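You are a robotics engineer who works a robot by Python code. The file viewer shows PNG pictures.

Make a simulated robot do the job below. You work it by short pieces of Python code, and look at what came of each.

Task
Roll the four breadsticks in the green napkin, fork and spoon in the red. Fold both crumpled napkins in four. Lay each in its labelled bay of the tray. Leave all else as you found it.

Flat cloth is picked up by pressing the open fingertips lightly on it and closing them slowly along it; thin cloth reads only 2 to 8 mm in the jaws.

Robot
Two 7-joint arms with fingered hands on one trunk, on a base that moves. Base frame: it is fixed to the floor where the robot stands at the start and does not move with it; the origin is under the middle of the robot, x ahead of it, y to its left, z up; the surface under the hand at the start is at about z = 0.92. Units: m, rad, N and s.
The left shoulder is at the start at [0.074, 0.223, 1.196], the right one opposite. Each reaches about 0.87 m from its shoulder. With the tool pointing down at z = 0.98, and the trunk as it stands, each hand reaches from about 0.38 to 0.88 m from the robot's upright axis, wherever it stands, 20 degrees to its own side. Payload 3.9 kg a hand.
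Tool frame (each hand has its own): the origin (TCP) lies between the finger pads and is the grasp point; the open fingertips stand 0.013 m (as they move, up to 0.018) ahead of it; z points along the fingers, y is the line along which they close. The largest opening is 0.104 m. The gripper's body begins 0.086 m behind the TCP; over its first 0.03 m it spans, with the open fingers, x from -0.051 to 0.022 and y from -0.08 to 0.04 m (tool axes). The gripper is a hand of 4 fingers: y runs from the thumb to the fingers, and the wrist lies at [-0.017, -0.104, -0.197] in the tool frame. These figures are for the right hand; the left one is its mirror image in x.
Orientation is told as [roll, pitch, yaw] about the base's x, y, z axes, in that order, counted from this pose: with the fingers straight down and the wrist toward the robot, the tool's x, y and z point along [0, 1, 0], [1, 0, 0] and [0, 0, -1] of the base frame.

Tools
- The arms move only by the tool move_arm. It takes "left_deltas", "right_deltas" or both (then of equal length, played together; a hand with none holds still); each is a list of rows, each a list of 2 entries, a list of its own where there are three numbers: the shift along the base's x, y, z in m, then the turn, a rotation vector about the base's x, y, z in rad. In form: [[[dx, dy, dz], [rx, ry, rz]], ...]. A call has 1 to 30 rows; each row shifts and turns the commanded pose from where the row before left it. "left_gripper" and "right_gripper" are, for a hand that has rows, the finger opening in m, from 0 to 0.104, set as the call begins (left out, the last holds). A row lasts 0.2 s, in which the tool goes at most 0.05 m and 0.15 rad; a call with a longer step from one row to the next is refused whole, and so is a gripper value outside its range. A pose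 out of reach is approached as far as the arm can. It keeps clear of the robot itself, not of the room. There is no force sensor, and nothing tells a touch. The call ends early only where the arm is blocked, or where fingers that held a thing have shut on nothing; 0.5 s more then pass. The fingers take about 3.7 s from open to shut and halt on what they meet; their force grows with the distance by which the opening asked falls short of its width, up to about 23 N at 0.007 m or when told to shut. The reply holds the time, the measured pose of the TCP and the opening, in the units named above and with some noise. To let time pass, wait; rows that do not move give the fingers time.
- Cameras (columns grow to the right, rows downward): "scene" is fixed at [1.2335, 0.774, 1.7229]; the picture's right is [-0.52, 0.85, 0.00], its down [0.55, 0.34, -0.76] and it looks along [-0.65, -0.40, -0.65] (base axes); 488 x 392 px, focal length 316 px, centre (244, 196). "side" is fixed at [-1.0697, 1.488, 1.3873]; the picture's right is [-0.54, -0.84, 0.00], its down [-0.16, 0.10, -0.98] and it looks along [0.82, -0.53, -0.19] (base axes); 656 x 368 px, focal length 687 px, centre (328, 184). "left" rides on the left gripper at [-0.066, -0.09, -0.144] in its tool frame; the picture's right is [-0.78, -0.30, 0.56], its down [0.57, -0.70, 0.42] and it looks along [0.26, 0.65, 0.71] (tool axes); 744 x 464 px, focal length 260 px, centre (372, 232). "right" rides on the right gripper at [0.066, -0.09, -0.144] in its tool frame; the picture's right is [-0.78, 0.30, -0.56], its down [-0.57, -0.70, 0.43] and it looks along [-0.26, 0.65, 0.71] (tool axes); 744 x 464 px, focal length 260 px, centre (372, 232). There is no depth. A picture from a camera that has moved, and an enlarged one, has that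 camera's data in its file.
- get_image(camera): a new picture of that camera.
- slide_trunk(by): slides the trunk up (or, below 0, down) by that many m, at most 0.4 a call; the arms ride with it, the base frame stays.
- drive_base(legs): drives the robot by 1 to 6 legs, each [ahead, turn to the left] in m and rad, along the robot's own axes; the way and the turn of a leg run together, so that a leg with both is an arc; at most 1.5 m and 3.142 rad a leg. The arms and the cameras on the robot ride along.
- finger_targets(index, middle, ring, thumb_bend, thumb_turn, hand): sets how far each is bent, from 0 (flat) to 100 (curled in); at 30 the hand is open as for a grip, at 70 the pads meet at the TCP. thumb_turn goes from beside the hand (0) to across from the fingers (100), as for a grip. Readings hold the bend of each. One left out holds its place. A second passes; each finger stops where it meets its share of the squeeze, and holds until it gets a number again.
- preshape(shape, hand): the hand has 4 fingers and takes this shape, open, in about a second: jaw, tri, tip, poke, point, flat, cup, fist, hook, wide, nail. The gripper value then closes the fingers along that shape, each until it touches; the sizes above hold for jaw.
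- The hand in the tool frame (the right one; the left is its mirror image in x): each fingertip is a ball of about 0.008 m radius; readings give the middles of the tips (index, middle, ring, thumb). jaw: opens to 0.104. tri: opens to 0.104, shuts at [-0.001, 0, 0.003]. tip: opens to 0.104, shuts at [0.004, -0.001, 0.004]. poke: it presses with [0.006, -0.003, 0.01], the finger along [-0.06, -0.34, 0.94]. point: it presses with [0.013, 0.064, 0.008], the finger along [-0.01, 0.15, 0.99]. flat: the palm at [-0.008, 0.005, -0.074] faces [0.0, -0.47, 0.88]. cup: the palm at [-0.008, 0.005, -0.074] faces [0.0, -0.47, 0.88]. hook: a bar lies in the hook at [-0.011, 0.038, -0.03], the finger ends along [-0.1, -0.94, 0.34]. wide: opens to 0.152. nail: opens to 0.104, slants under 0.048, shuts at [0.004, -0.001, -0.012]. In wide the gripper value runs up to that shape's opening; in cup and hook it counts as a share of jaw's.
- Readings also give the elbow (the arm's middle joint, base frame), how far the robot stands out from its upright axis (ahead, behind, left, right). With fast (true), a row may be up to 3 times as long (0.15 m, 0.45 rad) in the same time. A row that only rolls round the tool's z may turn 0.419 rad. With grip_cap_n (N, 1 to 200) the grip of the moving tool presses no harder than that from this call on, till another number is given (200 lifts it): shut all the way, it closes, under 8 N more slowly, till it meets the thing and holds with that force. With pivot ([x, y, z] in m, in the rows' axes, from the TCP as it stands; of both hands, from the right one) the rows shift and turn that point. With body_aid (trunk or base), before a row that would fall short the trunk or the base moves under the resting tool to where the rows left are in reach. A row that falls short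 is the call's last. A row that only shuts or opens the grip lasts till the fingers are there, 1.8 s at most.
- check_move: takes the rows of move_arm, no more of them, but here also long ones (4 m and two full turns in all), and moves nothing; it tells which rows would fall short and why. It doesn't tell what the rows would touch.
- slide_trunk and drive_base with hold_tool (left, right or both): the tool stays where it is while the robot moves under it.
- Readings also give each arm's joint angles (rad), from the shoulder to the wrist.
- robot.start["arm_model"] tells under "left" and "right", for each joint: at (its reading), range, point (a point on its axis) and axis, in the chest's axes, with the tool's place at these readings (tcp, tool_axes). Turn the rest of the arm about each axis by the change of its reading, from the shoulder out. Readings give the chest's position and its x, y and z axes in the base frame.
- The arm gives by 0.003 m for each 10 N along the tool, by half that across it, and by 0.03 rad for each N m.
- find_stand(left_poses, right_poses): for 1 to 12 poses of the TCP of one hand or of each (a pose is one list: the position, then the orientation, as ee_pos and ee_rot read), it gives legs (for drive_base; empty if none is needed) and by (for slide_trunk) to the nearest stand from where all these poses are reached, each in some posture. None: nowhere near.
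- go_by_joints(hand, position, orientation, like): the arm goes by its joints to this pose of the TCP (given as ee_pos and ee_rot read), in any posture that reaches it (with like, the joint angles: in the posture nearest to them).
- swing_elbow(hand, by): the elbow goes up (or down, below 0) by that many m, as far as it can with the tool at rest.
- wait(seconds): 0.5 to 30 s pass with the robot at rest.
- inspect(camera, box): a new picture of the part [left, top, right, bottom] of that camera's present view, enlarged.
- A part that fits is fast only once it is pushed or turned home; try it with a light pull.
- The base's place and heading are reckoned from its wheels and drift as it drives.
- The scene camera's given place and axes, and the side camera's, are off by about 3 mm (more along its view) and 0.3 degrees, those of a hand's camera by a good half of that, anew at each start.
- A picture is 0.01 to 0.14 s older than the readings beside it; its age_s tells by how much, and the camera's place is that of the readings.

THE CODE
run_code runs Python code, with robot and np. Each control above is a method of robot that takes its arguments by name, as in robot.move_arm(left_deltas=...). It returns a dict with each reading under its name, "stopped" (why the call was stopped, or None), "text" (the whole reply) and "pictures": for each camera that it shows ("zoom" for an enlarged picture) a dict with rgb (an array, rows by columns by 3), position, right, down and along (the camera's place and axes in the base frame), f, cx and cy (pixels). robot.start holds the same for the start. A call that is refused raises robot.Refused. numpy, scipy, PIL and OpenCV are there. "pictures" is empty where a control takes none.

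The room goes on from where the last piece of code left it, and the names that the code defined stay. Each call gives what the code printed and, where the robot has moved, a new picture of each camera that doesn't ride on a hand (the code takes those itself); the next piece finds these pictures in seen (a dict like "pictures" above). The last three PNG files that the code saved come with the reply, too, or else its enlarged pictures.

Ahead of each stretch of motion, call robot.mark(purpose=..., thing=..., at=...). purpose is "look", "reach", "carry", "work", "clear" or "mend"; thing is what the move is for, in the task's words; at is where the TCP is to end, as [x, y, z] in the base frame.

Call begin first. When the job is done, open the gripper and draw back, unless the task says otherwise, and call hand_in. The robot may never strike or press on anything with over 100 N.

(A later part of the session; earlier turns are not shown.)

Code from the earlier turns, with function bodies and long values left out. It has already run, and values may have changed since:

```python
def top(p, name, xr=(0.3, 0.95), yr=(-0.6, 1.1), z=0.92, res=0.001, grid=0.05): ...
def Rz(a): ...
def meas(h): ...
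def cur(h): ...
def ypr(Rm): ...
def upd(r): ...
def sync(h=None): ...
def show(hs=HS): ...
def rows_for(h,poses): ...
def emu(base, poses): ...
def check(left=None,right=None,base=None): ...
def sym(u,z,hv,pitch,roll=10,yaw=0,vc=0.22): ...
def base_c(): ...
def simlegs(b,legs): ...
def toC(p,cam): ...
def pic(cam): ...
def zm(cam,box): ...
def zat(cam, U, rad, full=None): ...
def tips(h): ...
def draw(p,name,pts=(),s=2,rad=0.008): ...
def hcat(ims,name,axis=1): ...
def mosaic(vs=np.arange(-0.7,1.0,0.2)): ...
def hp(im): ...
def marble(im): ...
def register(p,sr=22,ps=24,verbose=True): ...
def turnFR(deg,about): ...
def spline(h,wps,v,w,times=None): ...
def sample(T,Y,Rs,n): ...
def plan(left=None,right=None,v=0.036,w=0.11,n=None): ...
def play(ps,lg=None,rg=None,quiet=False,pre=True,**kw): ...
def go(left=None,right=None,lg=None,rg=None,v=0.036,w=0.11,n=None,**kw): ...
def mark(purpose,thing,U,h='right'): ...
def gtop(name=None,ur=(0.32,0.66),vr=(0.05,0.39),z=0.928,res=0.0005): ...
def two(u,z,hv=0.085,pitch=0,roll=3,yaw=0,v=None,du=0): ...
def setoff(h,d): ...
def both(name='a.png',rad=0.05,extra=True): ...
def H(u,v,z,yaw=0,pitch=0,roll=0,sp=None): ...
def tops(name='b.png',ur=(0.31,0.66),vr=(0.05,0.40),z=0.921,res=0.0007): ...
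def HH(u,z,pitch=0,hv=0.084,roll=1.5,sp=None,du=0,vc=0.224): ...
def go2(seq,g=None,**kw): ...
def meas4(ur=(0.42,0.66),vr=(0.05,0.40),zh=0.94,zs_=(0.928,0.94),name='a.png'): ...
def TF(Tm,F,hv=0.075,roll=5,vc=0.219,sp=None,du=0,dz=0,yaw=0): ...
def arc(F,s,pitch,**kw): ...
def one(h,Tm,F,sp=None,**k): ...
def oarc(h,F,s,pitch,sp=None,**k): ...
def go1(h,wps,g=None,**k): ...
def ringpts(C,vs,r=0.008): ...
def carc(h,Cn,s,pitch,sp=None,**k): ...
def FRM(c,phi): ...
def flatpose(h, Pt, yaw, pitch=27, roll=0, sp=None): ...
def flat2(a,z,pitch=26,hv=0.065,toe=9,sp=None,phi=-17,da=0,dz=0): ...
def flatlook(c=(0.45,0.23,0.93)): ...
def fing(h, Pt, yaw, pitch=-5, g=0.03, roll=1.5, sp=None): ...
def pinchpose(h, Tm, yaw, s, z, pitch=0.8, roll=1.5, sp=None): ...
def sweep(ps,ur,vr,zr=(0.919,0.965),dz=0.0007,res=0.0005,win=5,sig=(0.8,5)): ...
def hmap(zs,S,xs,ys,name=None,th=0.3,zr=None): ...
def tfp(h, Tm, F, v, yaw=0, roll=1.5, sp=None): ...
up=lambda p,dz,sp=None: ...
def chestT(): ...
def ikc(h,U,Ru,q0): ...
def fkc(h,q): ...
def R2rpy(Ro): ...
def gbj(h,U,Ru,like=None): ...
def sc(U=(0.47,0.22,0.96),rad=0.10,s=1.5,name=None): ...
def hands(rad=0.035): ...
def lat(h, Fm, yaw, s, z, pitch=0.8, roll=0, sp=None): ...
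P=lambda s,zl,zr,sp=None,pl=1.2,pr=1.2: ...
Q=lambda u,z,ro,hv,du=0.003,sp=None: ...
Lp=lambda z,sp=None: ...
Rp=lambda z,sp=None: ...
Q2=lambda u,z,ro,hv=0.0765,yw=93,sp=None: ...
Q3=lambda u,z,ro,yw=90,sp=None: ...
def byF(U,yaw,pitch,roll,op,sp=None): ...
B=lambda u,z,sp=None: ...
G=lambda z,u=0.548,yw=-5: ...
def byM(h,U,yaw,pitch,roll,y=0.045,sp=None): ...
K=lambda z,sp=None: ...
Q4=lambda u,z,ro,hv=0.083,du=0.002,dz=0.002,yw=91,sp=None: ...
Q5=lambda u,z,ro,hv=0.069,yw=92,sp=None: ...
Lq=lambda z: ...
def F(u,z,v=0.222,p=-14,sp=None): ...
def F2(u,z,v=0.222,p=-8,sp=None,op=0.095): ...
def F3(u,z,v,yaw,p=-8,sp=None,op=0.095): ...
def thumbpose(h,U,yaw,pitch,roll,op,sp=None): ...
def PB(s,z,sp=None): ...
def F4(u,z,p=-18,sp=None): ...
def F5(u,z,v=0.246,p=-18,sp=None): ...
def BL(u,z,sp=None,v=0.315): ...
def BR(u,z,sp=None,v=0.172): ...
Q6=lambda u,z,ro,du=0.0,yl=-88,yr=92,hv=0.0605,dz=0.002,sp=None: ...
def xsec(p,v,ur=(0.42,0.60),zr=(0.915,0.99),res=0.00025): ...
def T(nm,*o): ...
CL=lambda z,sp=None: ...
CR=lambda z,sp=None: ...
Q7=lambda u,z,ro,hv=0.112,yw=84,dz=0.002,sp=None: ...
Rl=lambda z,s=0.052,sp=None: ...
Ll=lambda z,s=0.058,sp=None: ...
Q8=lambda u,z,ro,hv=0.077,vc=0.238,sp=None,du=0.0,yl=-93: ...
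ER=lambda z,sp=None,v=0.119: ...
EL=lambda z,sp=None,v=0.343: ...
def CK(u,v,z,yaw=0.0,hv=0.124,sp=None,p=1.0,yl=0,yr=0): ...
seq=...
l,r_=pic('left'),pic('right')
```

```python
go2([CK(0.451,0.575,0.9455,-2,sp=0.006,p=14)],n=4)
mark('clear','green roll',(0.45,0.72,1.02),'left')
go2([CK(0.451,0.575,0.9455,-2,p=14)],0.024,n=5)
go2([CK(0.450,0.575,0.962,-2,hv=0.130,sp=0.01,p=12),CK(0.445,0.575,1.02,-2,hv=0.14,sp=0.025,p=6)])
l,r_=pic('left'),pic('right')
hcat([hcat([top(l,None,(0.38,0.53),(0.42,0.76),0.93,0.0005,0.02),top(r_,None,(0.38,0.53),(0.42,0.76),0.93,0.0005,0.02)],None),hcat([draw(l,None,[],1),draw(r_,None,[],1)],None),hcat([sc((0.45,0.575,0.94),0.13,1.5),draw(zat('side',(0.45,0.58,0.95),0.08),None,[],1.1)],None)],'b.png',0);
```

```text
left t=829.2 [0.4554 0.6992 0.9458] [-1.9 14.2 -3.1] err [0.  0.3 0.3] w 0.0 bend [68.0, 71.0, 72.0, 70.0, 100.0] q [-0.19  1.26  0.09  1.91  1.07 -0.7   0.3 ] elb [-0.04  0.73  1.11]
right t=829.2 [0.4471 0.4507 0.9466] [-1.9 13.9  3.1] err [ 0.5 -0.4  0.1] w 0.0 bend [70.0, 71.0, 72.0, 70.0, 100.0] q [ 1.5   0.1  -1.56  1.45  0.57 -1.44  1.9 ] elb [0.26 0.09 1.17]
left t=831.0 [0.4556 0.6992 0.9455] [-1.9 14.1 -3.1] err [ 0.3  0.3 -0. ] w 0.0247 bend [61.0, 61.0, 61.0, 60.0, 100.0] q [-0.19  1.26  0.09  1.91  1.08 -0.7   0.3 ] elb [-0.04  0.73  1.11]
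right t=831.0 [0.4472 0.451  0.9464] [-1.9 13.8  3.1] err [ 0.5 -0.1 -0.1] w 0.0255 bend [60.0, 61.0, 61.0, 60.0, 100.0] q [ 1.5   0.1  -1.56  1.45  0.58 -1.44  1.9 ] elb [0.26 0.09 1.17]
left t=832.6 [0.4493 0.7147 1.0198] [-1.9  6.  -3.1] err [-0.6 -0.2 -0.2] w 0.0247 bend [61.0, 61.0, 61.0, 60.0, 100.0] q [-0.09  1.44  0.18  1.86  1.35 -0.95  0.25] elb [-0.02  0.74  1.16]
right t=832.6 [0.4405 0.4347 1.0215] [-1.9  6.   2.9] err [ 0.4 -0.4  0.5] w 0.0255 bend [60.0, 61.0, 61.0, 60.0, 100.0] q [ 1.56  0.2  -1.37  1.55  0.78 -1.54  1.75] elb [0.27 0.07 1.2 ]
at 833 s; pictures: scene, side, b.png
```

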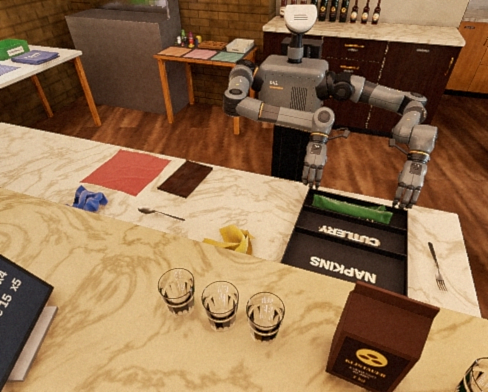

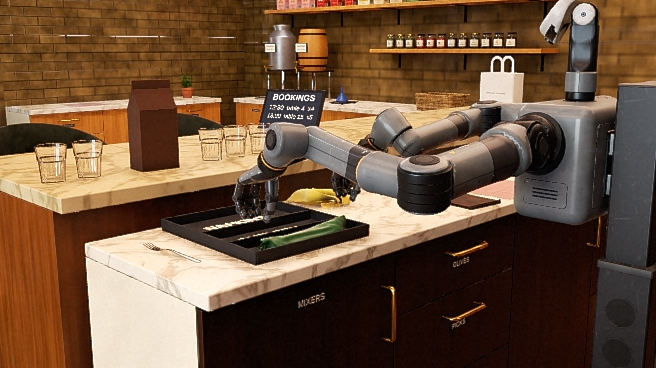

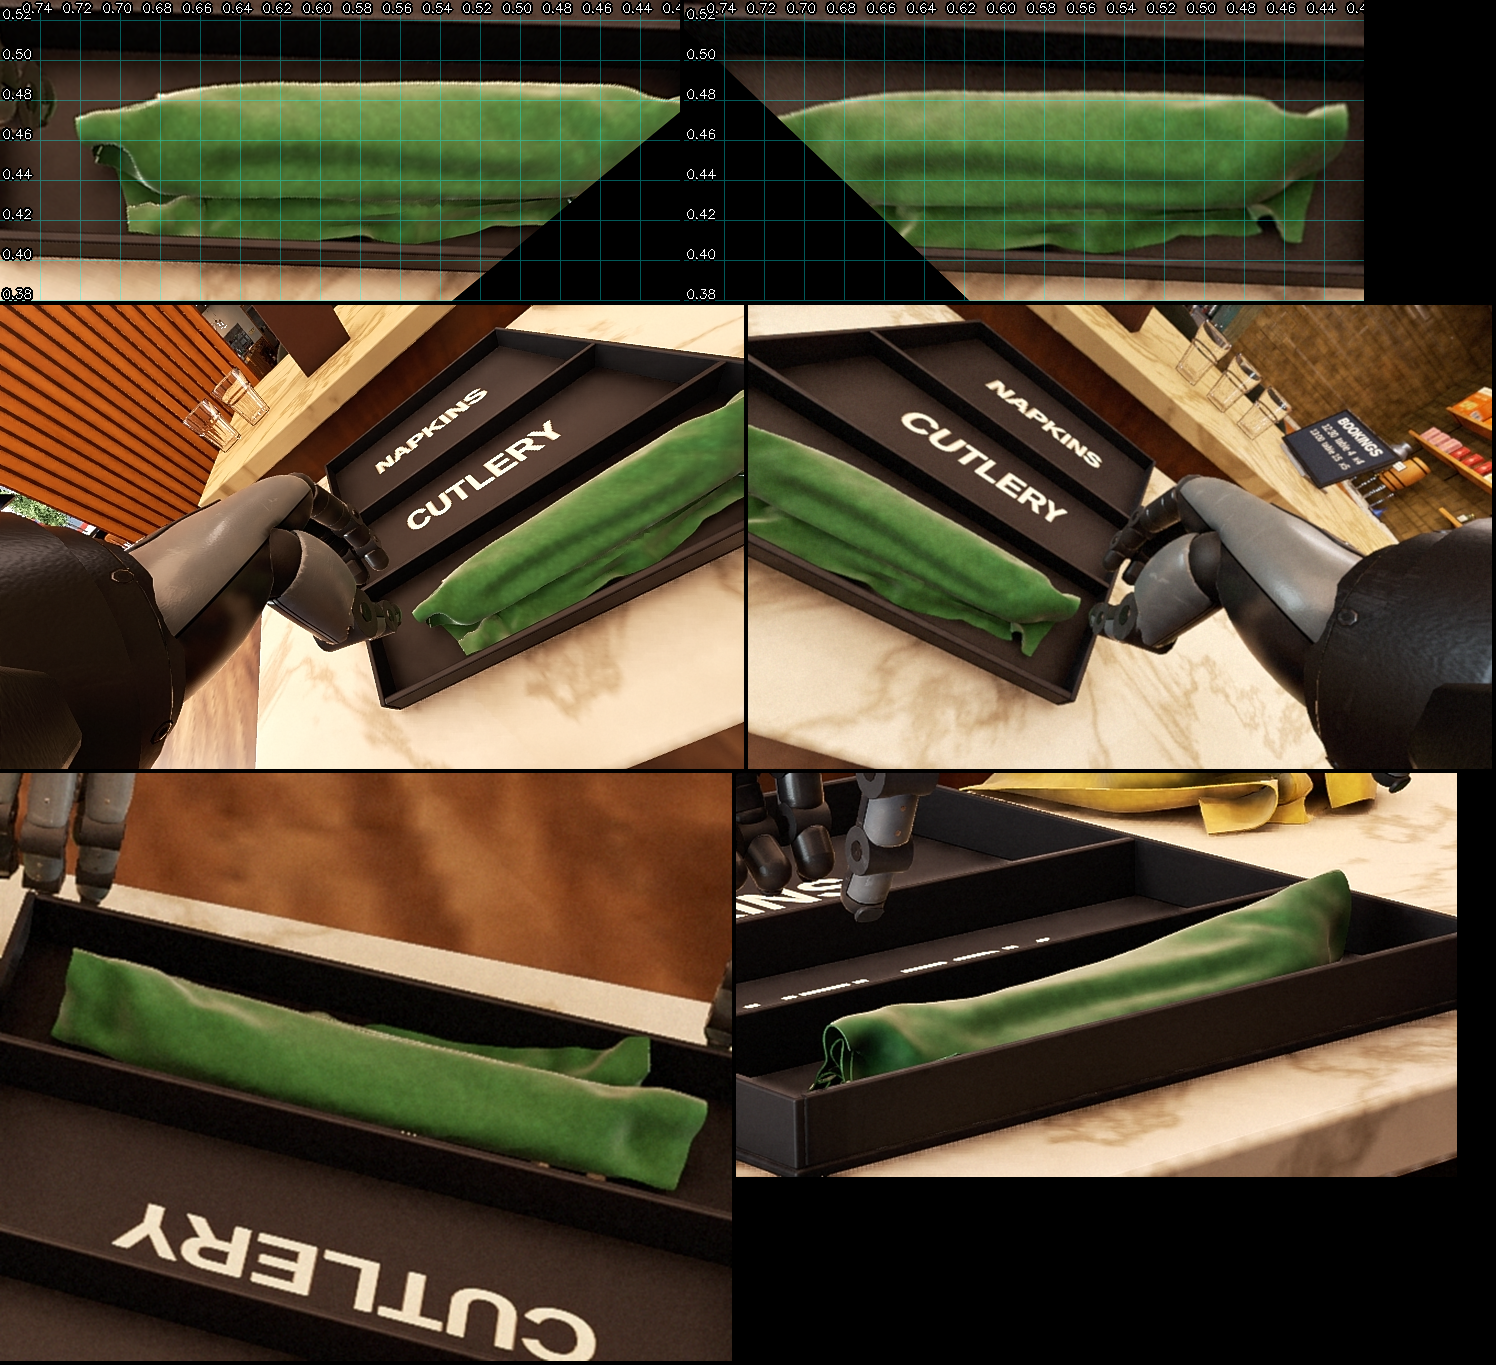

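```python
F1=zat('scene',(0.61,0.85,0.925),0.11); F2_=zat('side',(0.61,0.85,0.925),0.05); P1=zat('scene',(0.683,-0.08,0.925),0.08); P2=zat('side',(0.683,-0.08,0.925),0.05)
hcat([hcat([draw(F1,None,[],1.5),draw(F2_,None,[],1.3)],None),hcat([draw(P1,None,[],1.5),draw(P2,None,[],1.3)],None)],'b.png',0)
hcat([top(F1,None,(0.49,0.73),(0.80,0.90),0.925,0.0004,0.02),top(P1,None,(0.63,0.73),(-0.20,0.04),0.925,0.0004,0.02),draw(zat('side',(0.45,0.70,0.94),0.03),None,[],1)],'a.png');
print(base_c())
```

```text
[-0.1031  0.2283  0.0031]
at 833 s; pictures: b.png, a.png
```

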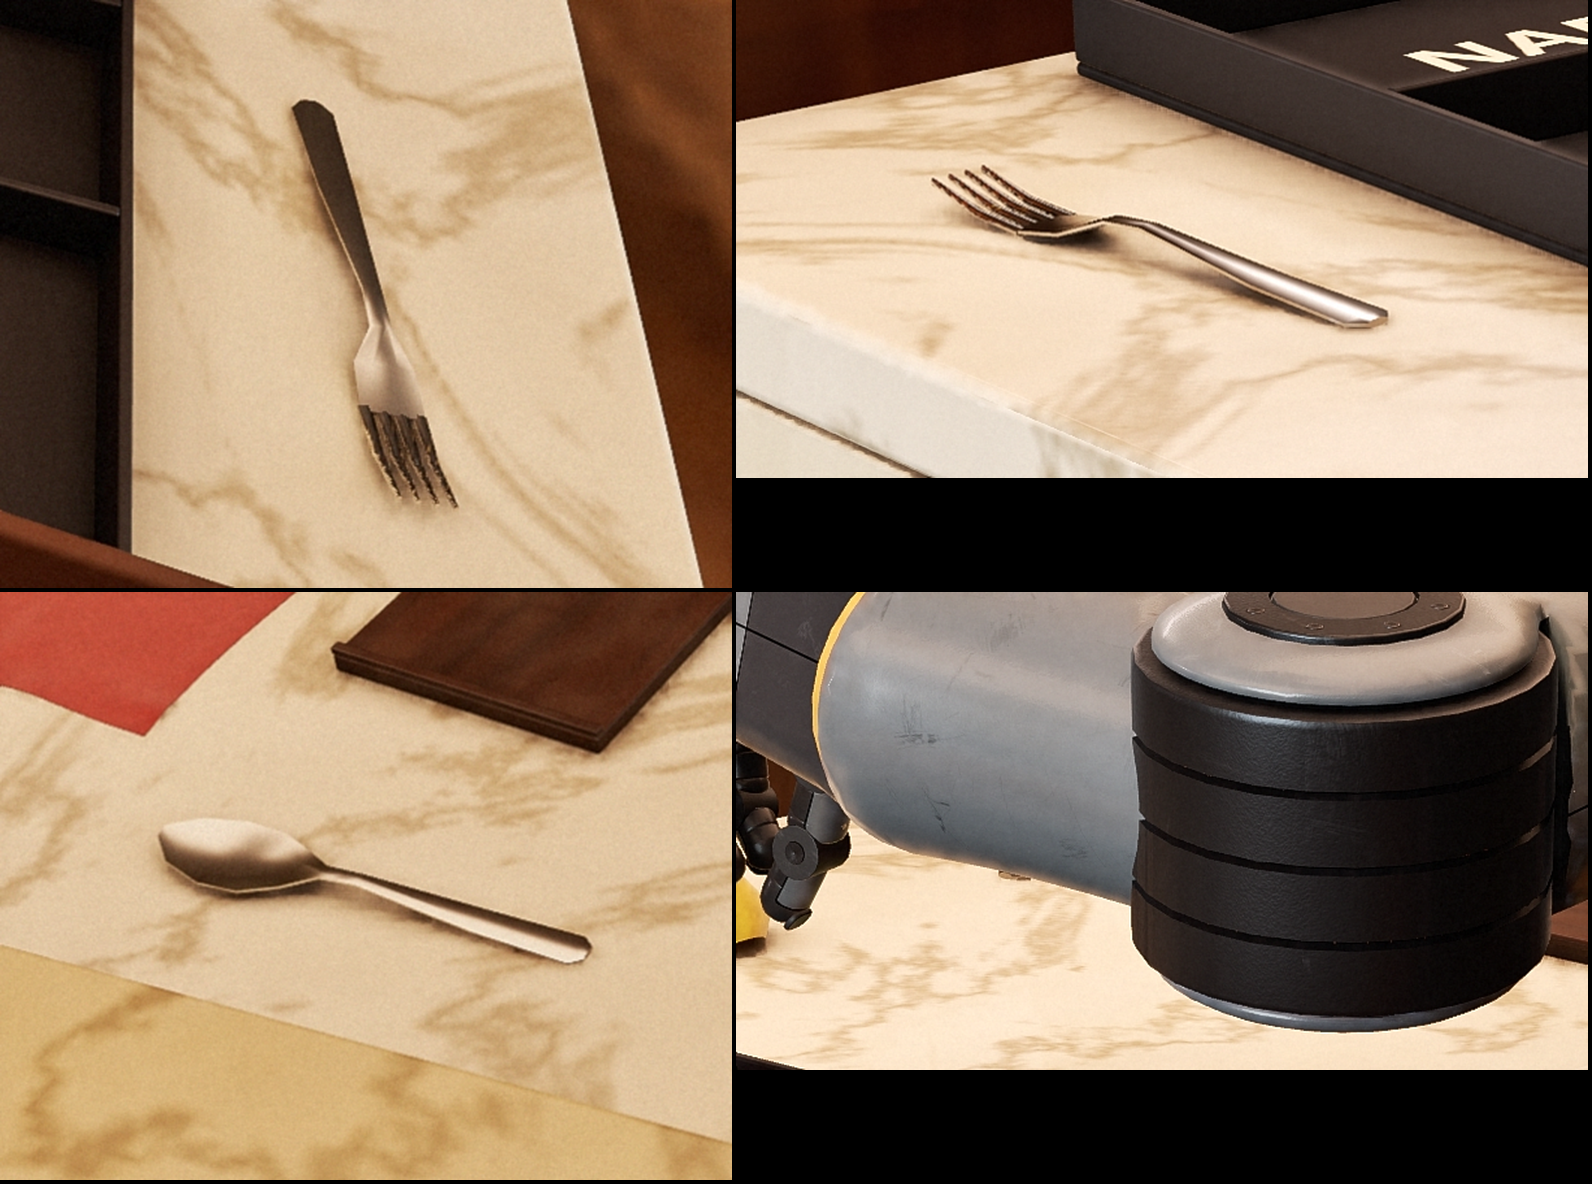

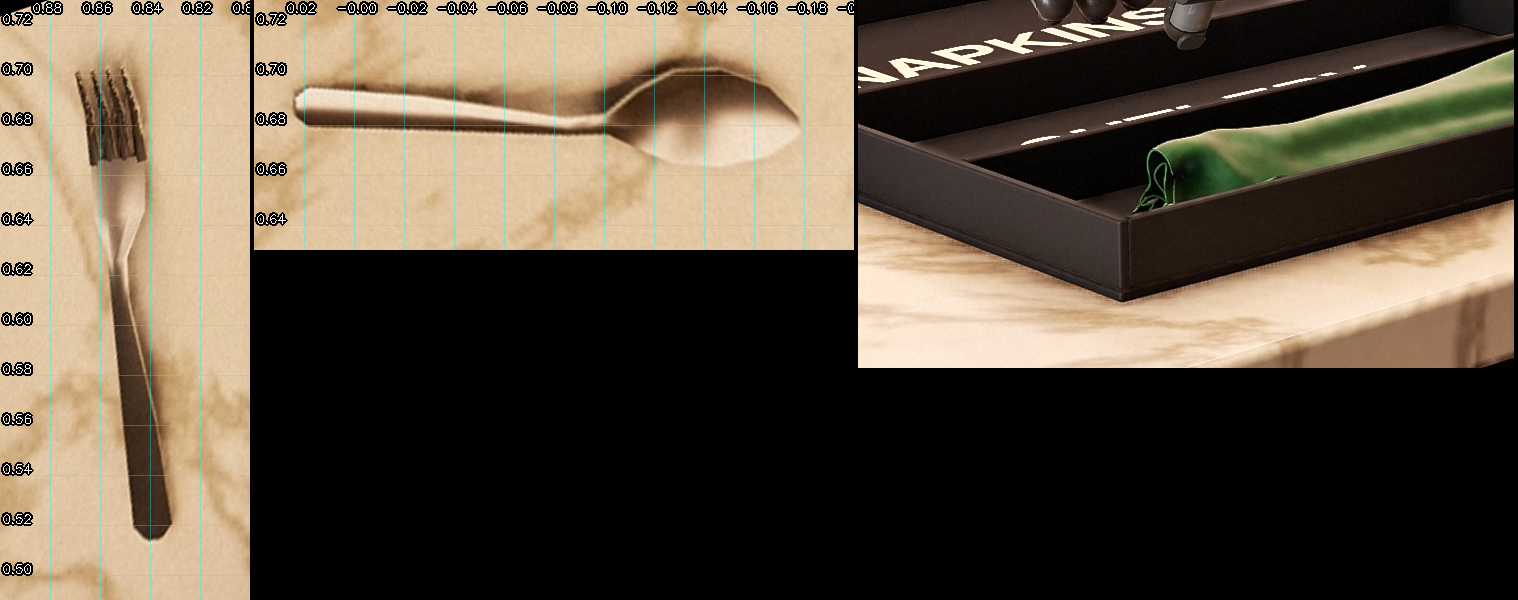

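```python
T('neck',(F1,374/1.5,318/1.5),(F2_,(1116-736)/1.3,218/1.3))
T('end',(F1,308/1.5,101/1.5),(F2_,(1372-736)/1.3,323/1.3))
T('tine',(F1,457/1.5,507/1.5),(F2_,(933-736)/1.3,179/1.3))
Lw=[H(0.48,0.77,1.03,25,4,-3),H(0.55,0.83,1.015,65,2,-4),H(0.605,0.851,0.985,92,1,-5),H(0.605,0.851,0.934,92,1,-5)]
Rw=[H(0.47,0.33,1.04,0,5,3),H(0.58,0.08,1.02,0,3,3),H(0.682,-0.062,0.985,0,1,3),H(0.682,-0.062,0.934,0,1,3)]
check(Lw,Rw);
```

```text
neck [0.6269 0.8518 0.9281] [2.3 2.3]
end [0.5106 0.8417 0.9196] [2. 2.]
tine [0.7038 0.8693 0.9277] [1.1 1.1]
left hand would fall short: row 3, 4 (row 3: the arm is stretched; short by 0.016 m and 0.105 rad; no clear posture reaches the last pose from here; it does with the base 0.1 m ahead and 0.0 to the left; it does with the tool turned by [0.14, -0.506, -0.017] rad about the base axes; with body_aid the robot looks for a place from which the rows are in reach)
left fingertips at the last pose, as now bent (base frame): [[0.41, 0.989, 0.933], [0.391, 0.984, 0.931], [0.371, 0.979, 0.933], [0.412, 0.947, 0.932]]
right fingertips at the last pose, as now bent (base frame): [[0.698, 0.108, 0.935], [0.703, 0.089, 0.934], [0.707, 0.069, 0.937], [0.66, 0.091, 0.935]]
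at 833 s; pictures: scene, side
```

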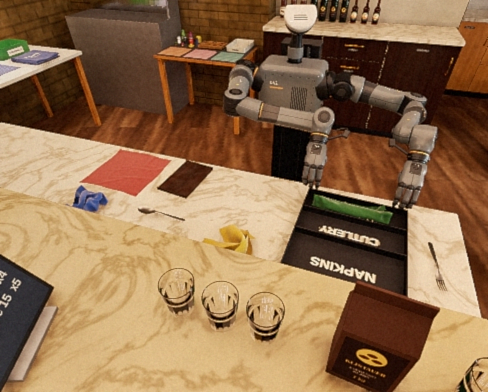

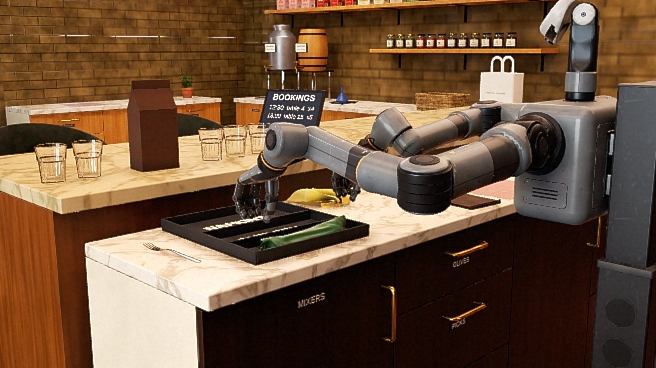

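```python
for ro,yw in ((-10,92),(-12,92),(-14,92),(-12,88)):
    Lw=[H(0.48,0.77,1.03,25,4,-5),H(0.55,0.83,1.015,65,2,-9),H(0.605,0.851,0.98,yw,1,ro),H(0.605,0.851,0.932,yw,1,ro)]
    r=robot.check_move(left_deltas=rows_for('left',Lw)); print(ro,yw,r['text'][:160])
```

```text
-10 92 left hand would fall short: row 3, 4 (row 3: the arm is stretched; short by 0.008 m and 0.052 rad; no clear posture reaches the last pose from here; it does wit
-12 92 left hand would fall short: row 3, 4 (row 3: the arm is stretched; short by 0.003 m and 0.017 rad; the last pose is in reach with the trunk moved by -0.05 m; wi
-14 92 every row is in reach
left fingertips at the last pose, as now bent (base frame): [[0.411, 0.989, 0.933], [0.392, 0.984, 0.928], [0.372, 0.979, 0.927], [0.412, 
-12 88 every row is in reach
left fingertips at the last pose, as now bent (base frame): [[0.412, 0.989, 0.932], [0.393, 0.985, 0.928], [0.373, 0.982, 0.928], [0.411,
at 833 s; pictures: scene, side
```

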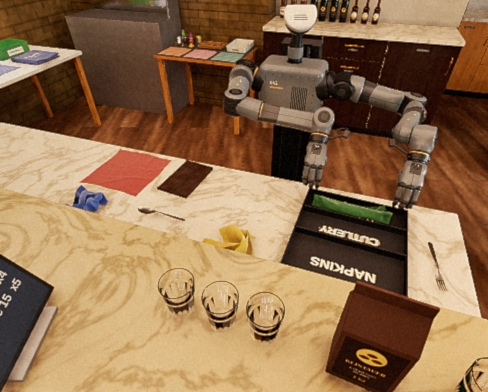

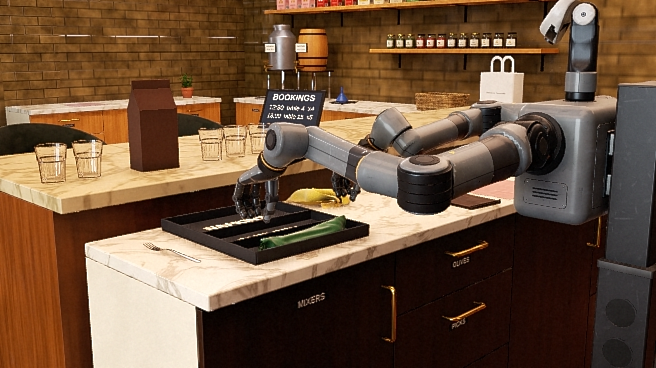

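```python
for ro,yw,u in ((-11,84,0.612),(-12,84,0.615),(-10,84,0.61),(-12,86,0.612)):
    Lw=[H(0.48,0.77,1.03,25,4,-5),H(0.55,0.83,1.015,65,2,-9),H(u,0.851,0.975,yw,1,ro),H(u,0.851,0.931,yw,1,ro)]
    r=robot.check_move(left_deltas=rows_for('left',Lw)); print(ro,yw,u,r['text'][:100])
mark('reach','fork',(0.61,0.851,0.934),'left')
Lw=[H(0.48,0.77,1.03,25,4,-5),H(0.55,0.83,1.015,62,2,-9),H(0.602,0.851,0.975,84,1,-12)]
Rw=[H(0.47,0.33,1.04,0,5,3),H(0.59,0.07,1.02,-2,3,4),H(0.678,-0.062,0.975,-3,1,4)]
go(Lw,Rw,lg=0.028,rg=0.028)
l,r_=pic('left'),pic('right')
hcat([hcat([draw(zat('left',(0.61,0.851,0.945),0.055,l),None,[],1),draw(zat('right',(0.683,-0.065,0.945),0.055,r_),None,[],1)],None),hcat([top(l,None,(0.50,0.72),(0.79,0.91),0.929,0.0004,0.02),top(r_,None,(0.62,0.74),(-0.19,0.04),0.929,0.0004,0.02)],None)],'b.png',0);
```

```text
-11 84 0.612 left hand would fall short: row 3, 4 (row 3: the arm is stretched; short by 0.003 m and 0.017 rad; t
-12 84 0.615 left hand would fall short: row 3, 4 (row 3: the arm is stretched; short by 0.003 m and 0.017 rad; t
-10 84 0.61 left hand would fall short: row 3, 4 (row 3: the arm is stretched; short by 0.004 m and 0.017 rad; t
-12 86 0.612 left hand would fall short: row 3, 4 (row 3: the arm is stretched; short by 0.003 m and 0.017 rad; t
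left t=836.7 [0.602  0.8511 0.9752] [ 83.9   1.  -12.1] err [0.  0.1 0.2] w 0.0283 bend [60.0, 59.0, 59.0, 59.0, 100.0] q [ 1.07  0.86 -0.69  0.55  0.54 -1.2   1.47] elb [0.21 0.61 1.15]
right t=836.7 [ 0.6781 -0.0625  0.9755] [-3.1  1.   4.1] err [ 0.1 -0.5  0.5] w 0.0287 bend [59.0, 59.0, 59.0, 59.0, 100.0] q [ 1.27  0.94 -1.25  1.15  1.23 -0.86  0.67] elb [ 0.22 -0.15  1.19]
at 837 s; pictures: scene, side, b.png
```

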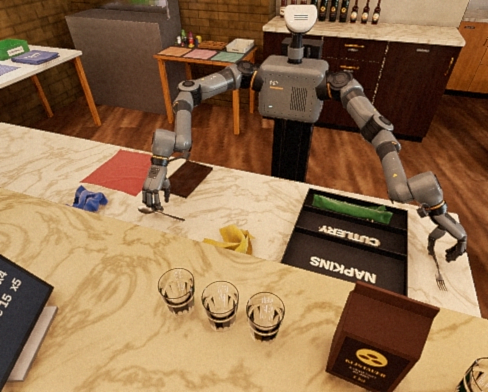

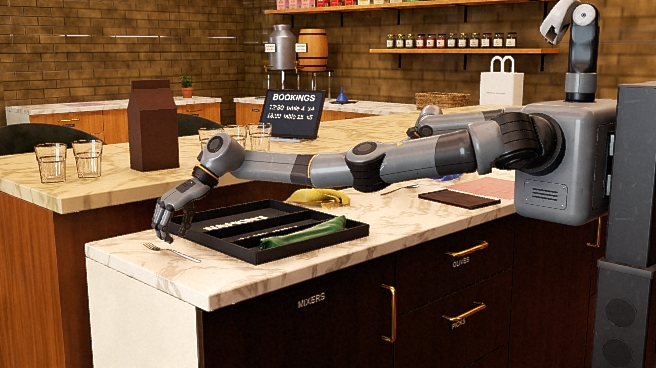

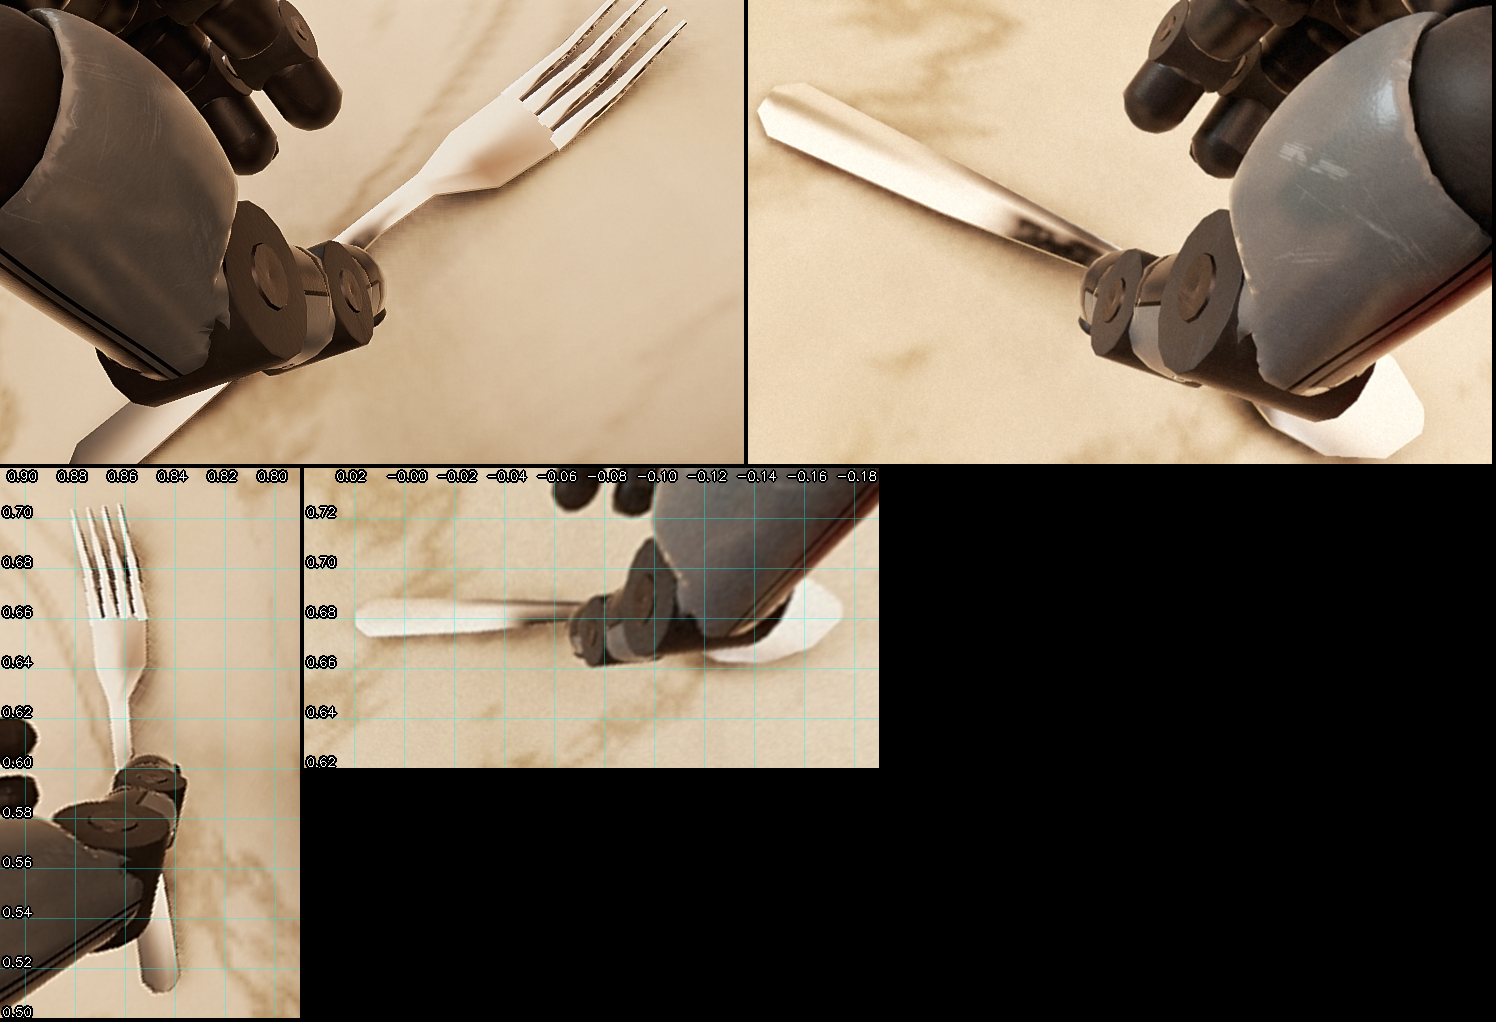

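```python
FK=lambda z,sp=None,u=0.603:H(u,0.8595,z,85,1,-13,sp)
SP=lambda z,sp=None:H(0.6825,-0.064,z,-3,1,4,sp)
go2([(FK(0.955),SP(0.955)),(FK(0.937,0.007),SP(0.936,0.007))])
print(np.round(tips('left'),4));print(np.round(tips('right'),4))
l,r_=pic('left'),pic('right')
hcat([hcat([draw(zat('left',(0.605,0.86,0.932),0.035,l),None,[],1),draw(zat('right',(0.683,-0.065,0.932),0.035,r_),None,[],1)],None),hcat([draw(zat('side',(0.605,0.852,0.935),0.03),None,[],1.1),sc((0.683,-0.075,0.93),0.05,1.3)],None)],'b.png',0);
```

```text
left t=838.5 [0.6032 0.8588 0.9433] [ 84.9   1.5 -12.8] err [ 0.2 -0.7  6.3] w 0.0293 bend [60.0, 59.0, 60.0, 59.0, 100.0] q [ 1.16  0.8  -1.    0.32  0.78 -1.04  1.49] elb [0.23 0.59 1.15]
right t=838.5 [ 0.6829 -0.0647  0.9363] [-3.1  1.1  4.1] err [ 0.4 -0.7  0.3] w 0.0287 bend [59.0, 59.0, 59.0, 59.0, 100.0] q [ 1.24  0.88 -1.29  1.07  1.22 -0.79  0.66] elb [ 0.23 -0.14  1.17]
[[0.6155 0.8799 0.9416]
 [0.5946 0.8814 0.9376]
 [0.5753 0.8824 0.9374]
 [0.6021 0.8352 0.9396]]
[[ 0.7057 -0.0571  0.9336]
 [ 0.7049 -0.0766  0.9323]
 [ 0.7038 -0.0968  0.9342]
 [ 0.6603 -0.063   0.9331]]
at 839 s; pictures: scene, side, b.png
```

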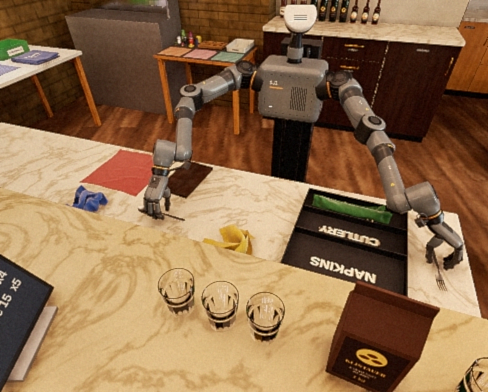

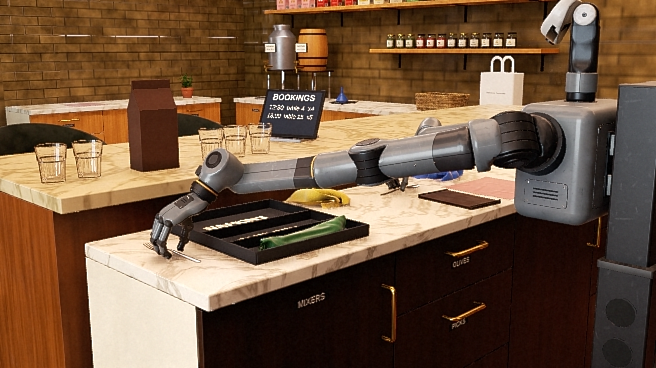

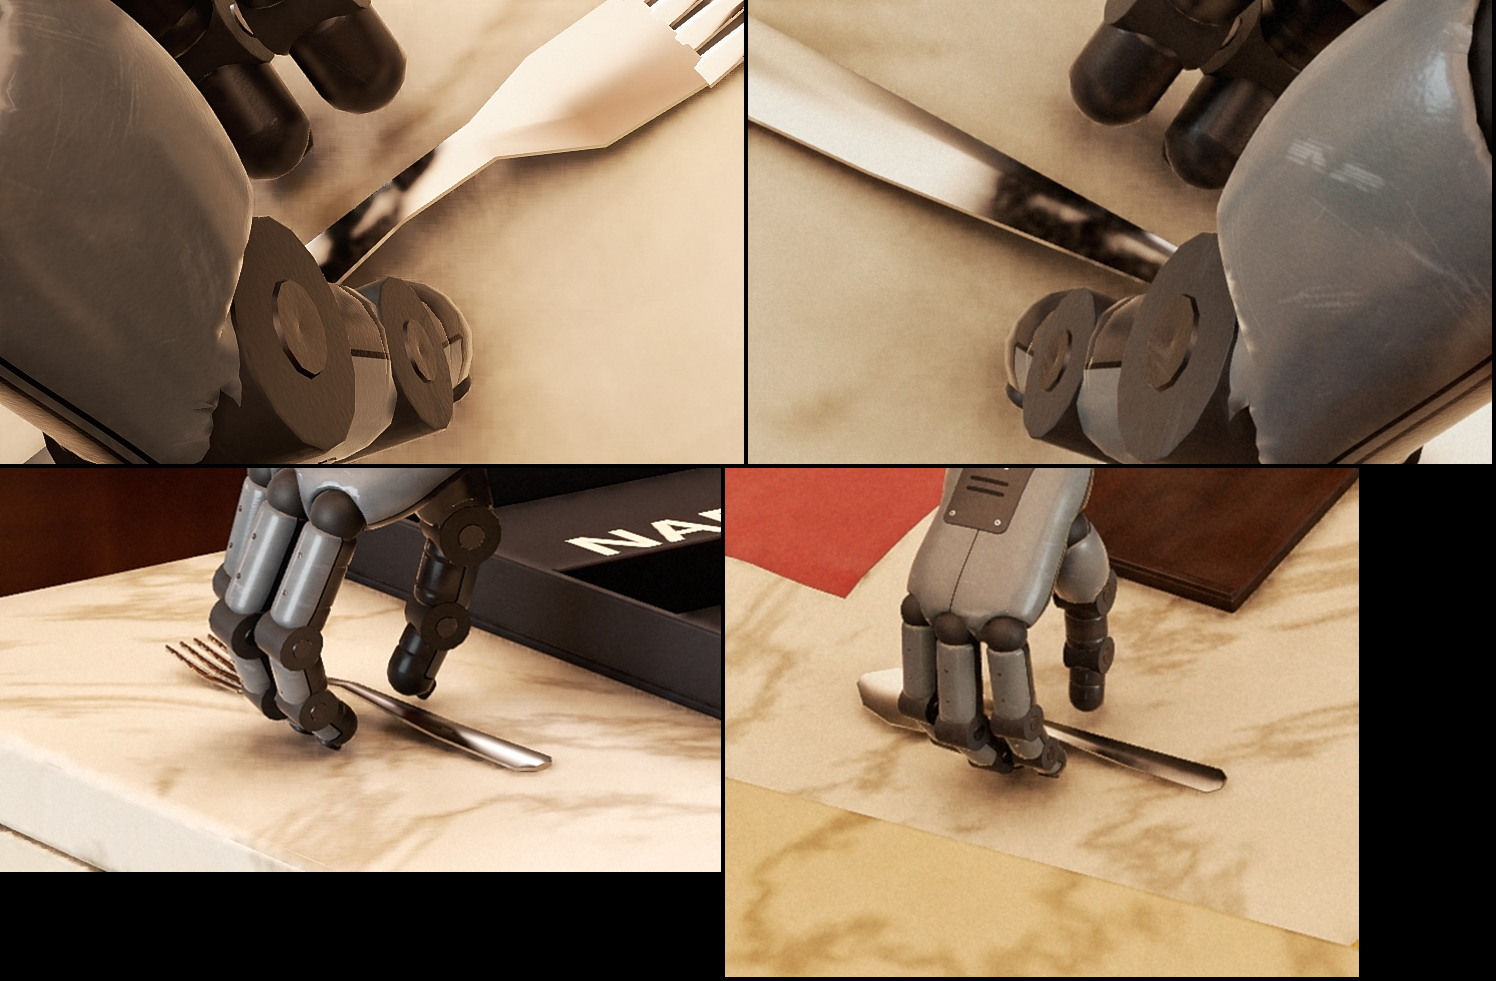

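```python
go2([(FK(0.9428,0.004),SP(0.9338,0.004))])
go2([(FK(0.9432),SP(0.9340))],0.0,n=2,grip_cap_n=10)
print(np.round(tips('left'),4));print(np.round(tips('right'),4))
l,r_=pic('left'),pic('right')
hcat([hcat([draw(zat('left',(0.605,0.86,0.94),0.035,l),None,[],1),draw(zat('right',(0.683,-0.065,0.932),0.035,r_),None,[],1)],None),hcat([draw(zat('side',(0.605,0.852,0.935),0.03),None,[],1.1),sc((0.683,-0.075,0.93),0.05,1.3)],None)],'b.png',0);
```

```text
left t=840.1 [0.6029 0.86   0.9438] [ 85.1   1.  -12.9] err [-0.1  0.5  1. ] w 0.0295 bend [60.0, 59.0, 59.0, 58.0, 100.0] q [ 1.13  0.84 -1.02  0.4   0.8  -1.06  1.52] elb [0.22 0.6  1.15]
right t=840.1 [ 0.6823 -0.0639  0.9342] [-3.1  1.   4. ] err [-0.2  0.1  0.4] w 0.0287 bend [59.0, 59.0, 59.0, 59.0, 100.0] q [ 1.23  0.89 -1.29  1.08  1.22 -0.79  0.67] elb [ 0.23 -0.14  1.17]
left t=842.0 [0.6025 0.8597 0.9452] [ 85.    0.9 -13. ] err [-0.5  0.2  2. ] w 0.0072 bend [70.0, 69.0, 71.0, 66.0, 100.0] q [ 1.14  0.84 -1.02  0.41  0.8  -1.06  1.52] elb [0.22 0.6  1.15]
right t=842.0 [ 0.6825 -0.0647  0.9362] [-3.1  1.1  4.1] err [-0.  -0.7  2.2] w 0.0089 bend [71.0, 67.0, 68.0, 65.0, 100.0] q [ 1.23  0.89 -1.28  1.07  1.22 -0.79  0.66] elb [ 0.23 -0.14  1.17]
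[[0.6108 0.8668 0.9444]
 [0.5935 0.8691 0.9391]
 [0.5737 0.8666 0.9393]
 [0.6032 0.8472 0.944 ]]
[[ 0.6888 -0.0583  0.9333]
 [ 0.6937 -0.0763  0.933 ]
 [ 0.6917 -0.0951  0.9341]
 [ 0.6696 -0.063   0.9341]]
at 842 s; pictures: scene, side, b.png
```

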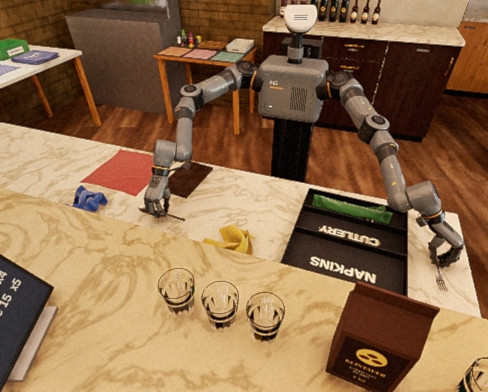

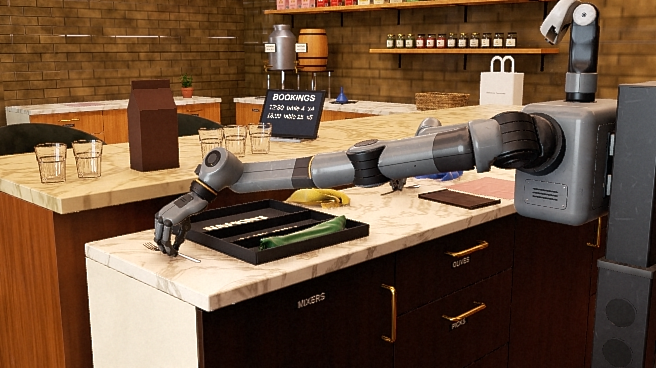

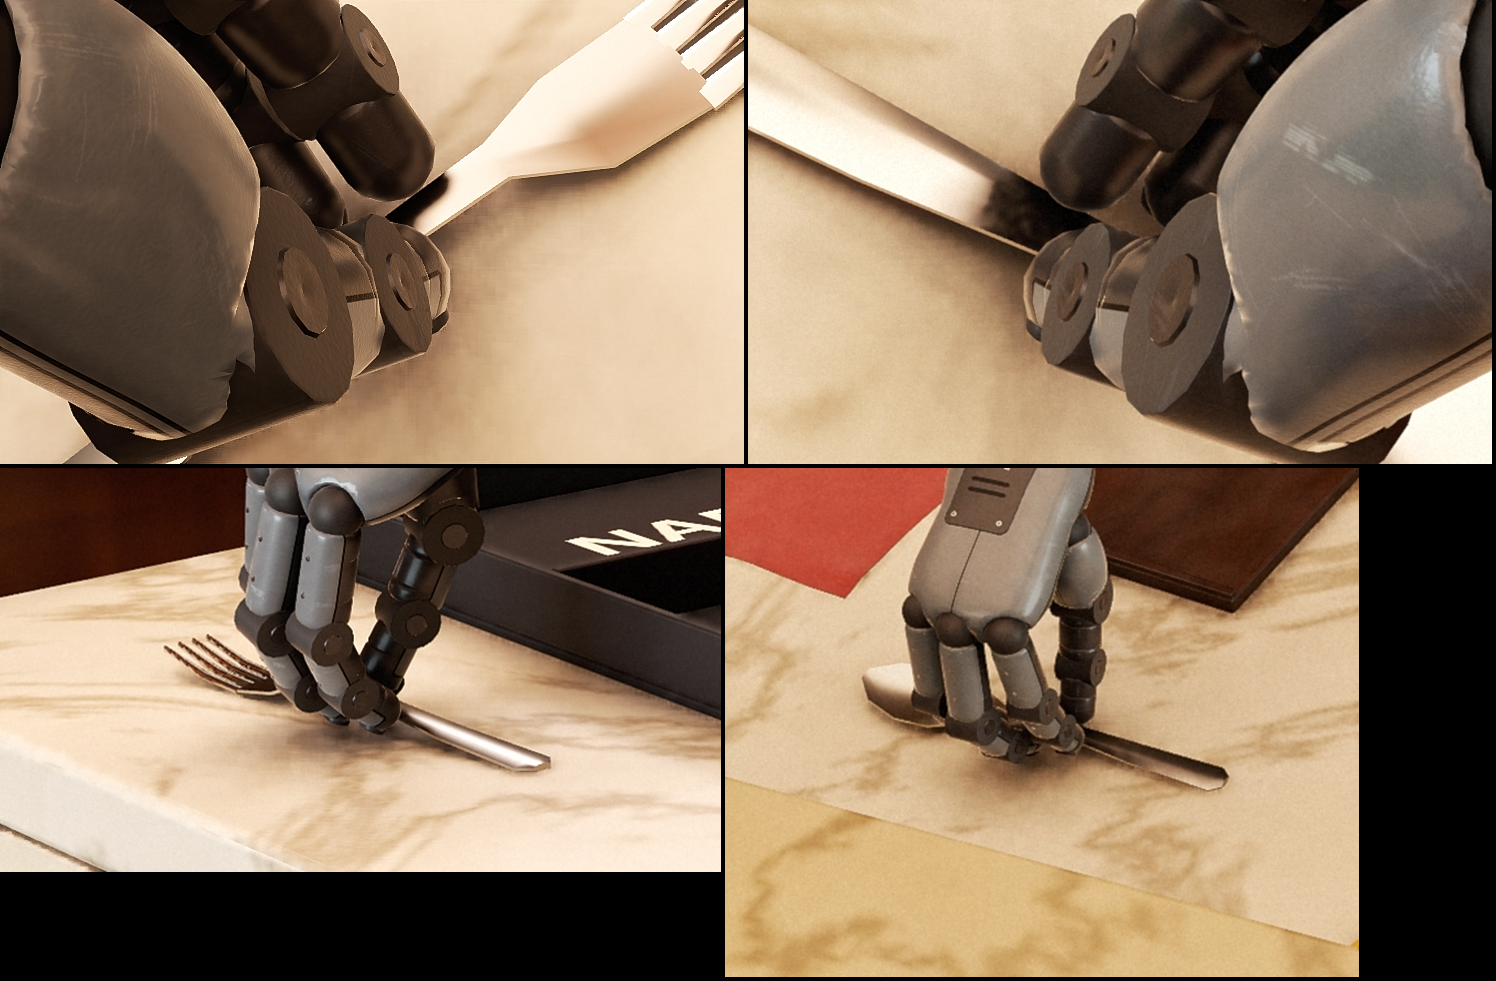

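```python
go2([(FK(0.955,0.004),SP(0.946,0.004))])
l,r_=pic('left'),pic('right')
hcat([hcat([draw(zat('left',(0.605,0.86,0.945),0.04,l),None,[],1),draw(zat('right',(0.683,-0.065,0.937),0.04,r_),None,[],1)],None),hcat([draw(zat('side',(0.605,0.852,0.935),0.03),None,[],1.1),sc((0.683,-0.075,0.93),0.05,1.3)],None)],'b.png',0);
```

```text
STOPPED: stopped in row 3 (left hand): the held thing left the tool; the commanded pose is now the measured one
t: 843.4
left_ee_pos: [0.4026, 0.9754, 0.9572]
left_ee_rot: [-0.225, -0.016, 1.705]
left_grip_width: 0.0
left_shape: jaw
left_bend: [70.0, 71.0, 71.0, 70.0, 100.0]
left_fingertips: [[-0.0073, 0.0057, 0.0039], [0.0108, 0.004, 0.0034], [0.0299, 0.0043, -0.0008], [0.0007, -0.0065, 0.0027]]
left_joint angles: [1.127, 0.88, -0.993, 0.475, 0.782, -1.103, 1.532]
left_elbow: [0.0818, 0.6432, 1.1549]
right_ee_pos: [0.6819, 0.0937, 0.95]
right_ee_rot: [0.07, -0.018, 0.167]
right_grip_width: 0.0
right_shape: jaw
right_bend: [70.0, 71.0, 71.0, 70.0, 100.0]
right_fingertips: [[0.0069, 0.0051, 0.0047], [-0.
left t=843.4 [0.6029 0.8593 0.9552] [ 85.    0.9 -12.9] err [-0.1 -0.2  0.2] w 0.0 bend [70.0, 71.0, 71.0, 70.0, 100.0] q [ 1.13  0.88 -0.99  0.48  0.78 -1.1   1.53] elb [0.22 0.61 1.15]
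right t=843.4 [ 0.6833 -0.0641  0.946 ] [-3.1  1.   4. ] err [ 0.8 -0.1 -0. ] w 0.0 bend [70.0, 71.0, 71.0, 70.0, 100.0] q [ 1.24  0.9  -1.28  1.08  1.23 -0.81  0.66] elb [ 0.23 -0.14  1.18]
left t=844.1 [0.6028 0.8594 0.9552] [ 85.    0.9 -12.9] err [-0.2 -0.1  0.2] w 0.0 bend [70.0, 71.0, 71.0, 70.0, 100.0] q [ 1.13  0.88 -0.99  0.47  0.78 -1.1   1.53] elb [0.22 0.61 1.15]
right t=844.1 [ 0.6826 -0.0642  0.9462] [-3.1  1.   4. ] err [ 0.1 -0.2  0.2] w 0.0 bend [71.0, 71.0, 71.0, 70.0, 100.0] q [ 1.24  0.9  -1.28  1.09  1.22 -0.81  0.66] elb [ 0.23 -0.14  1.18]
at 844 s; pictures: scene, side, b.png
```

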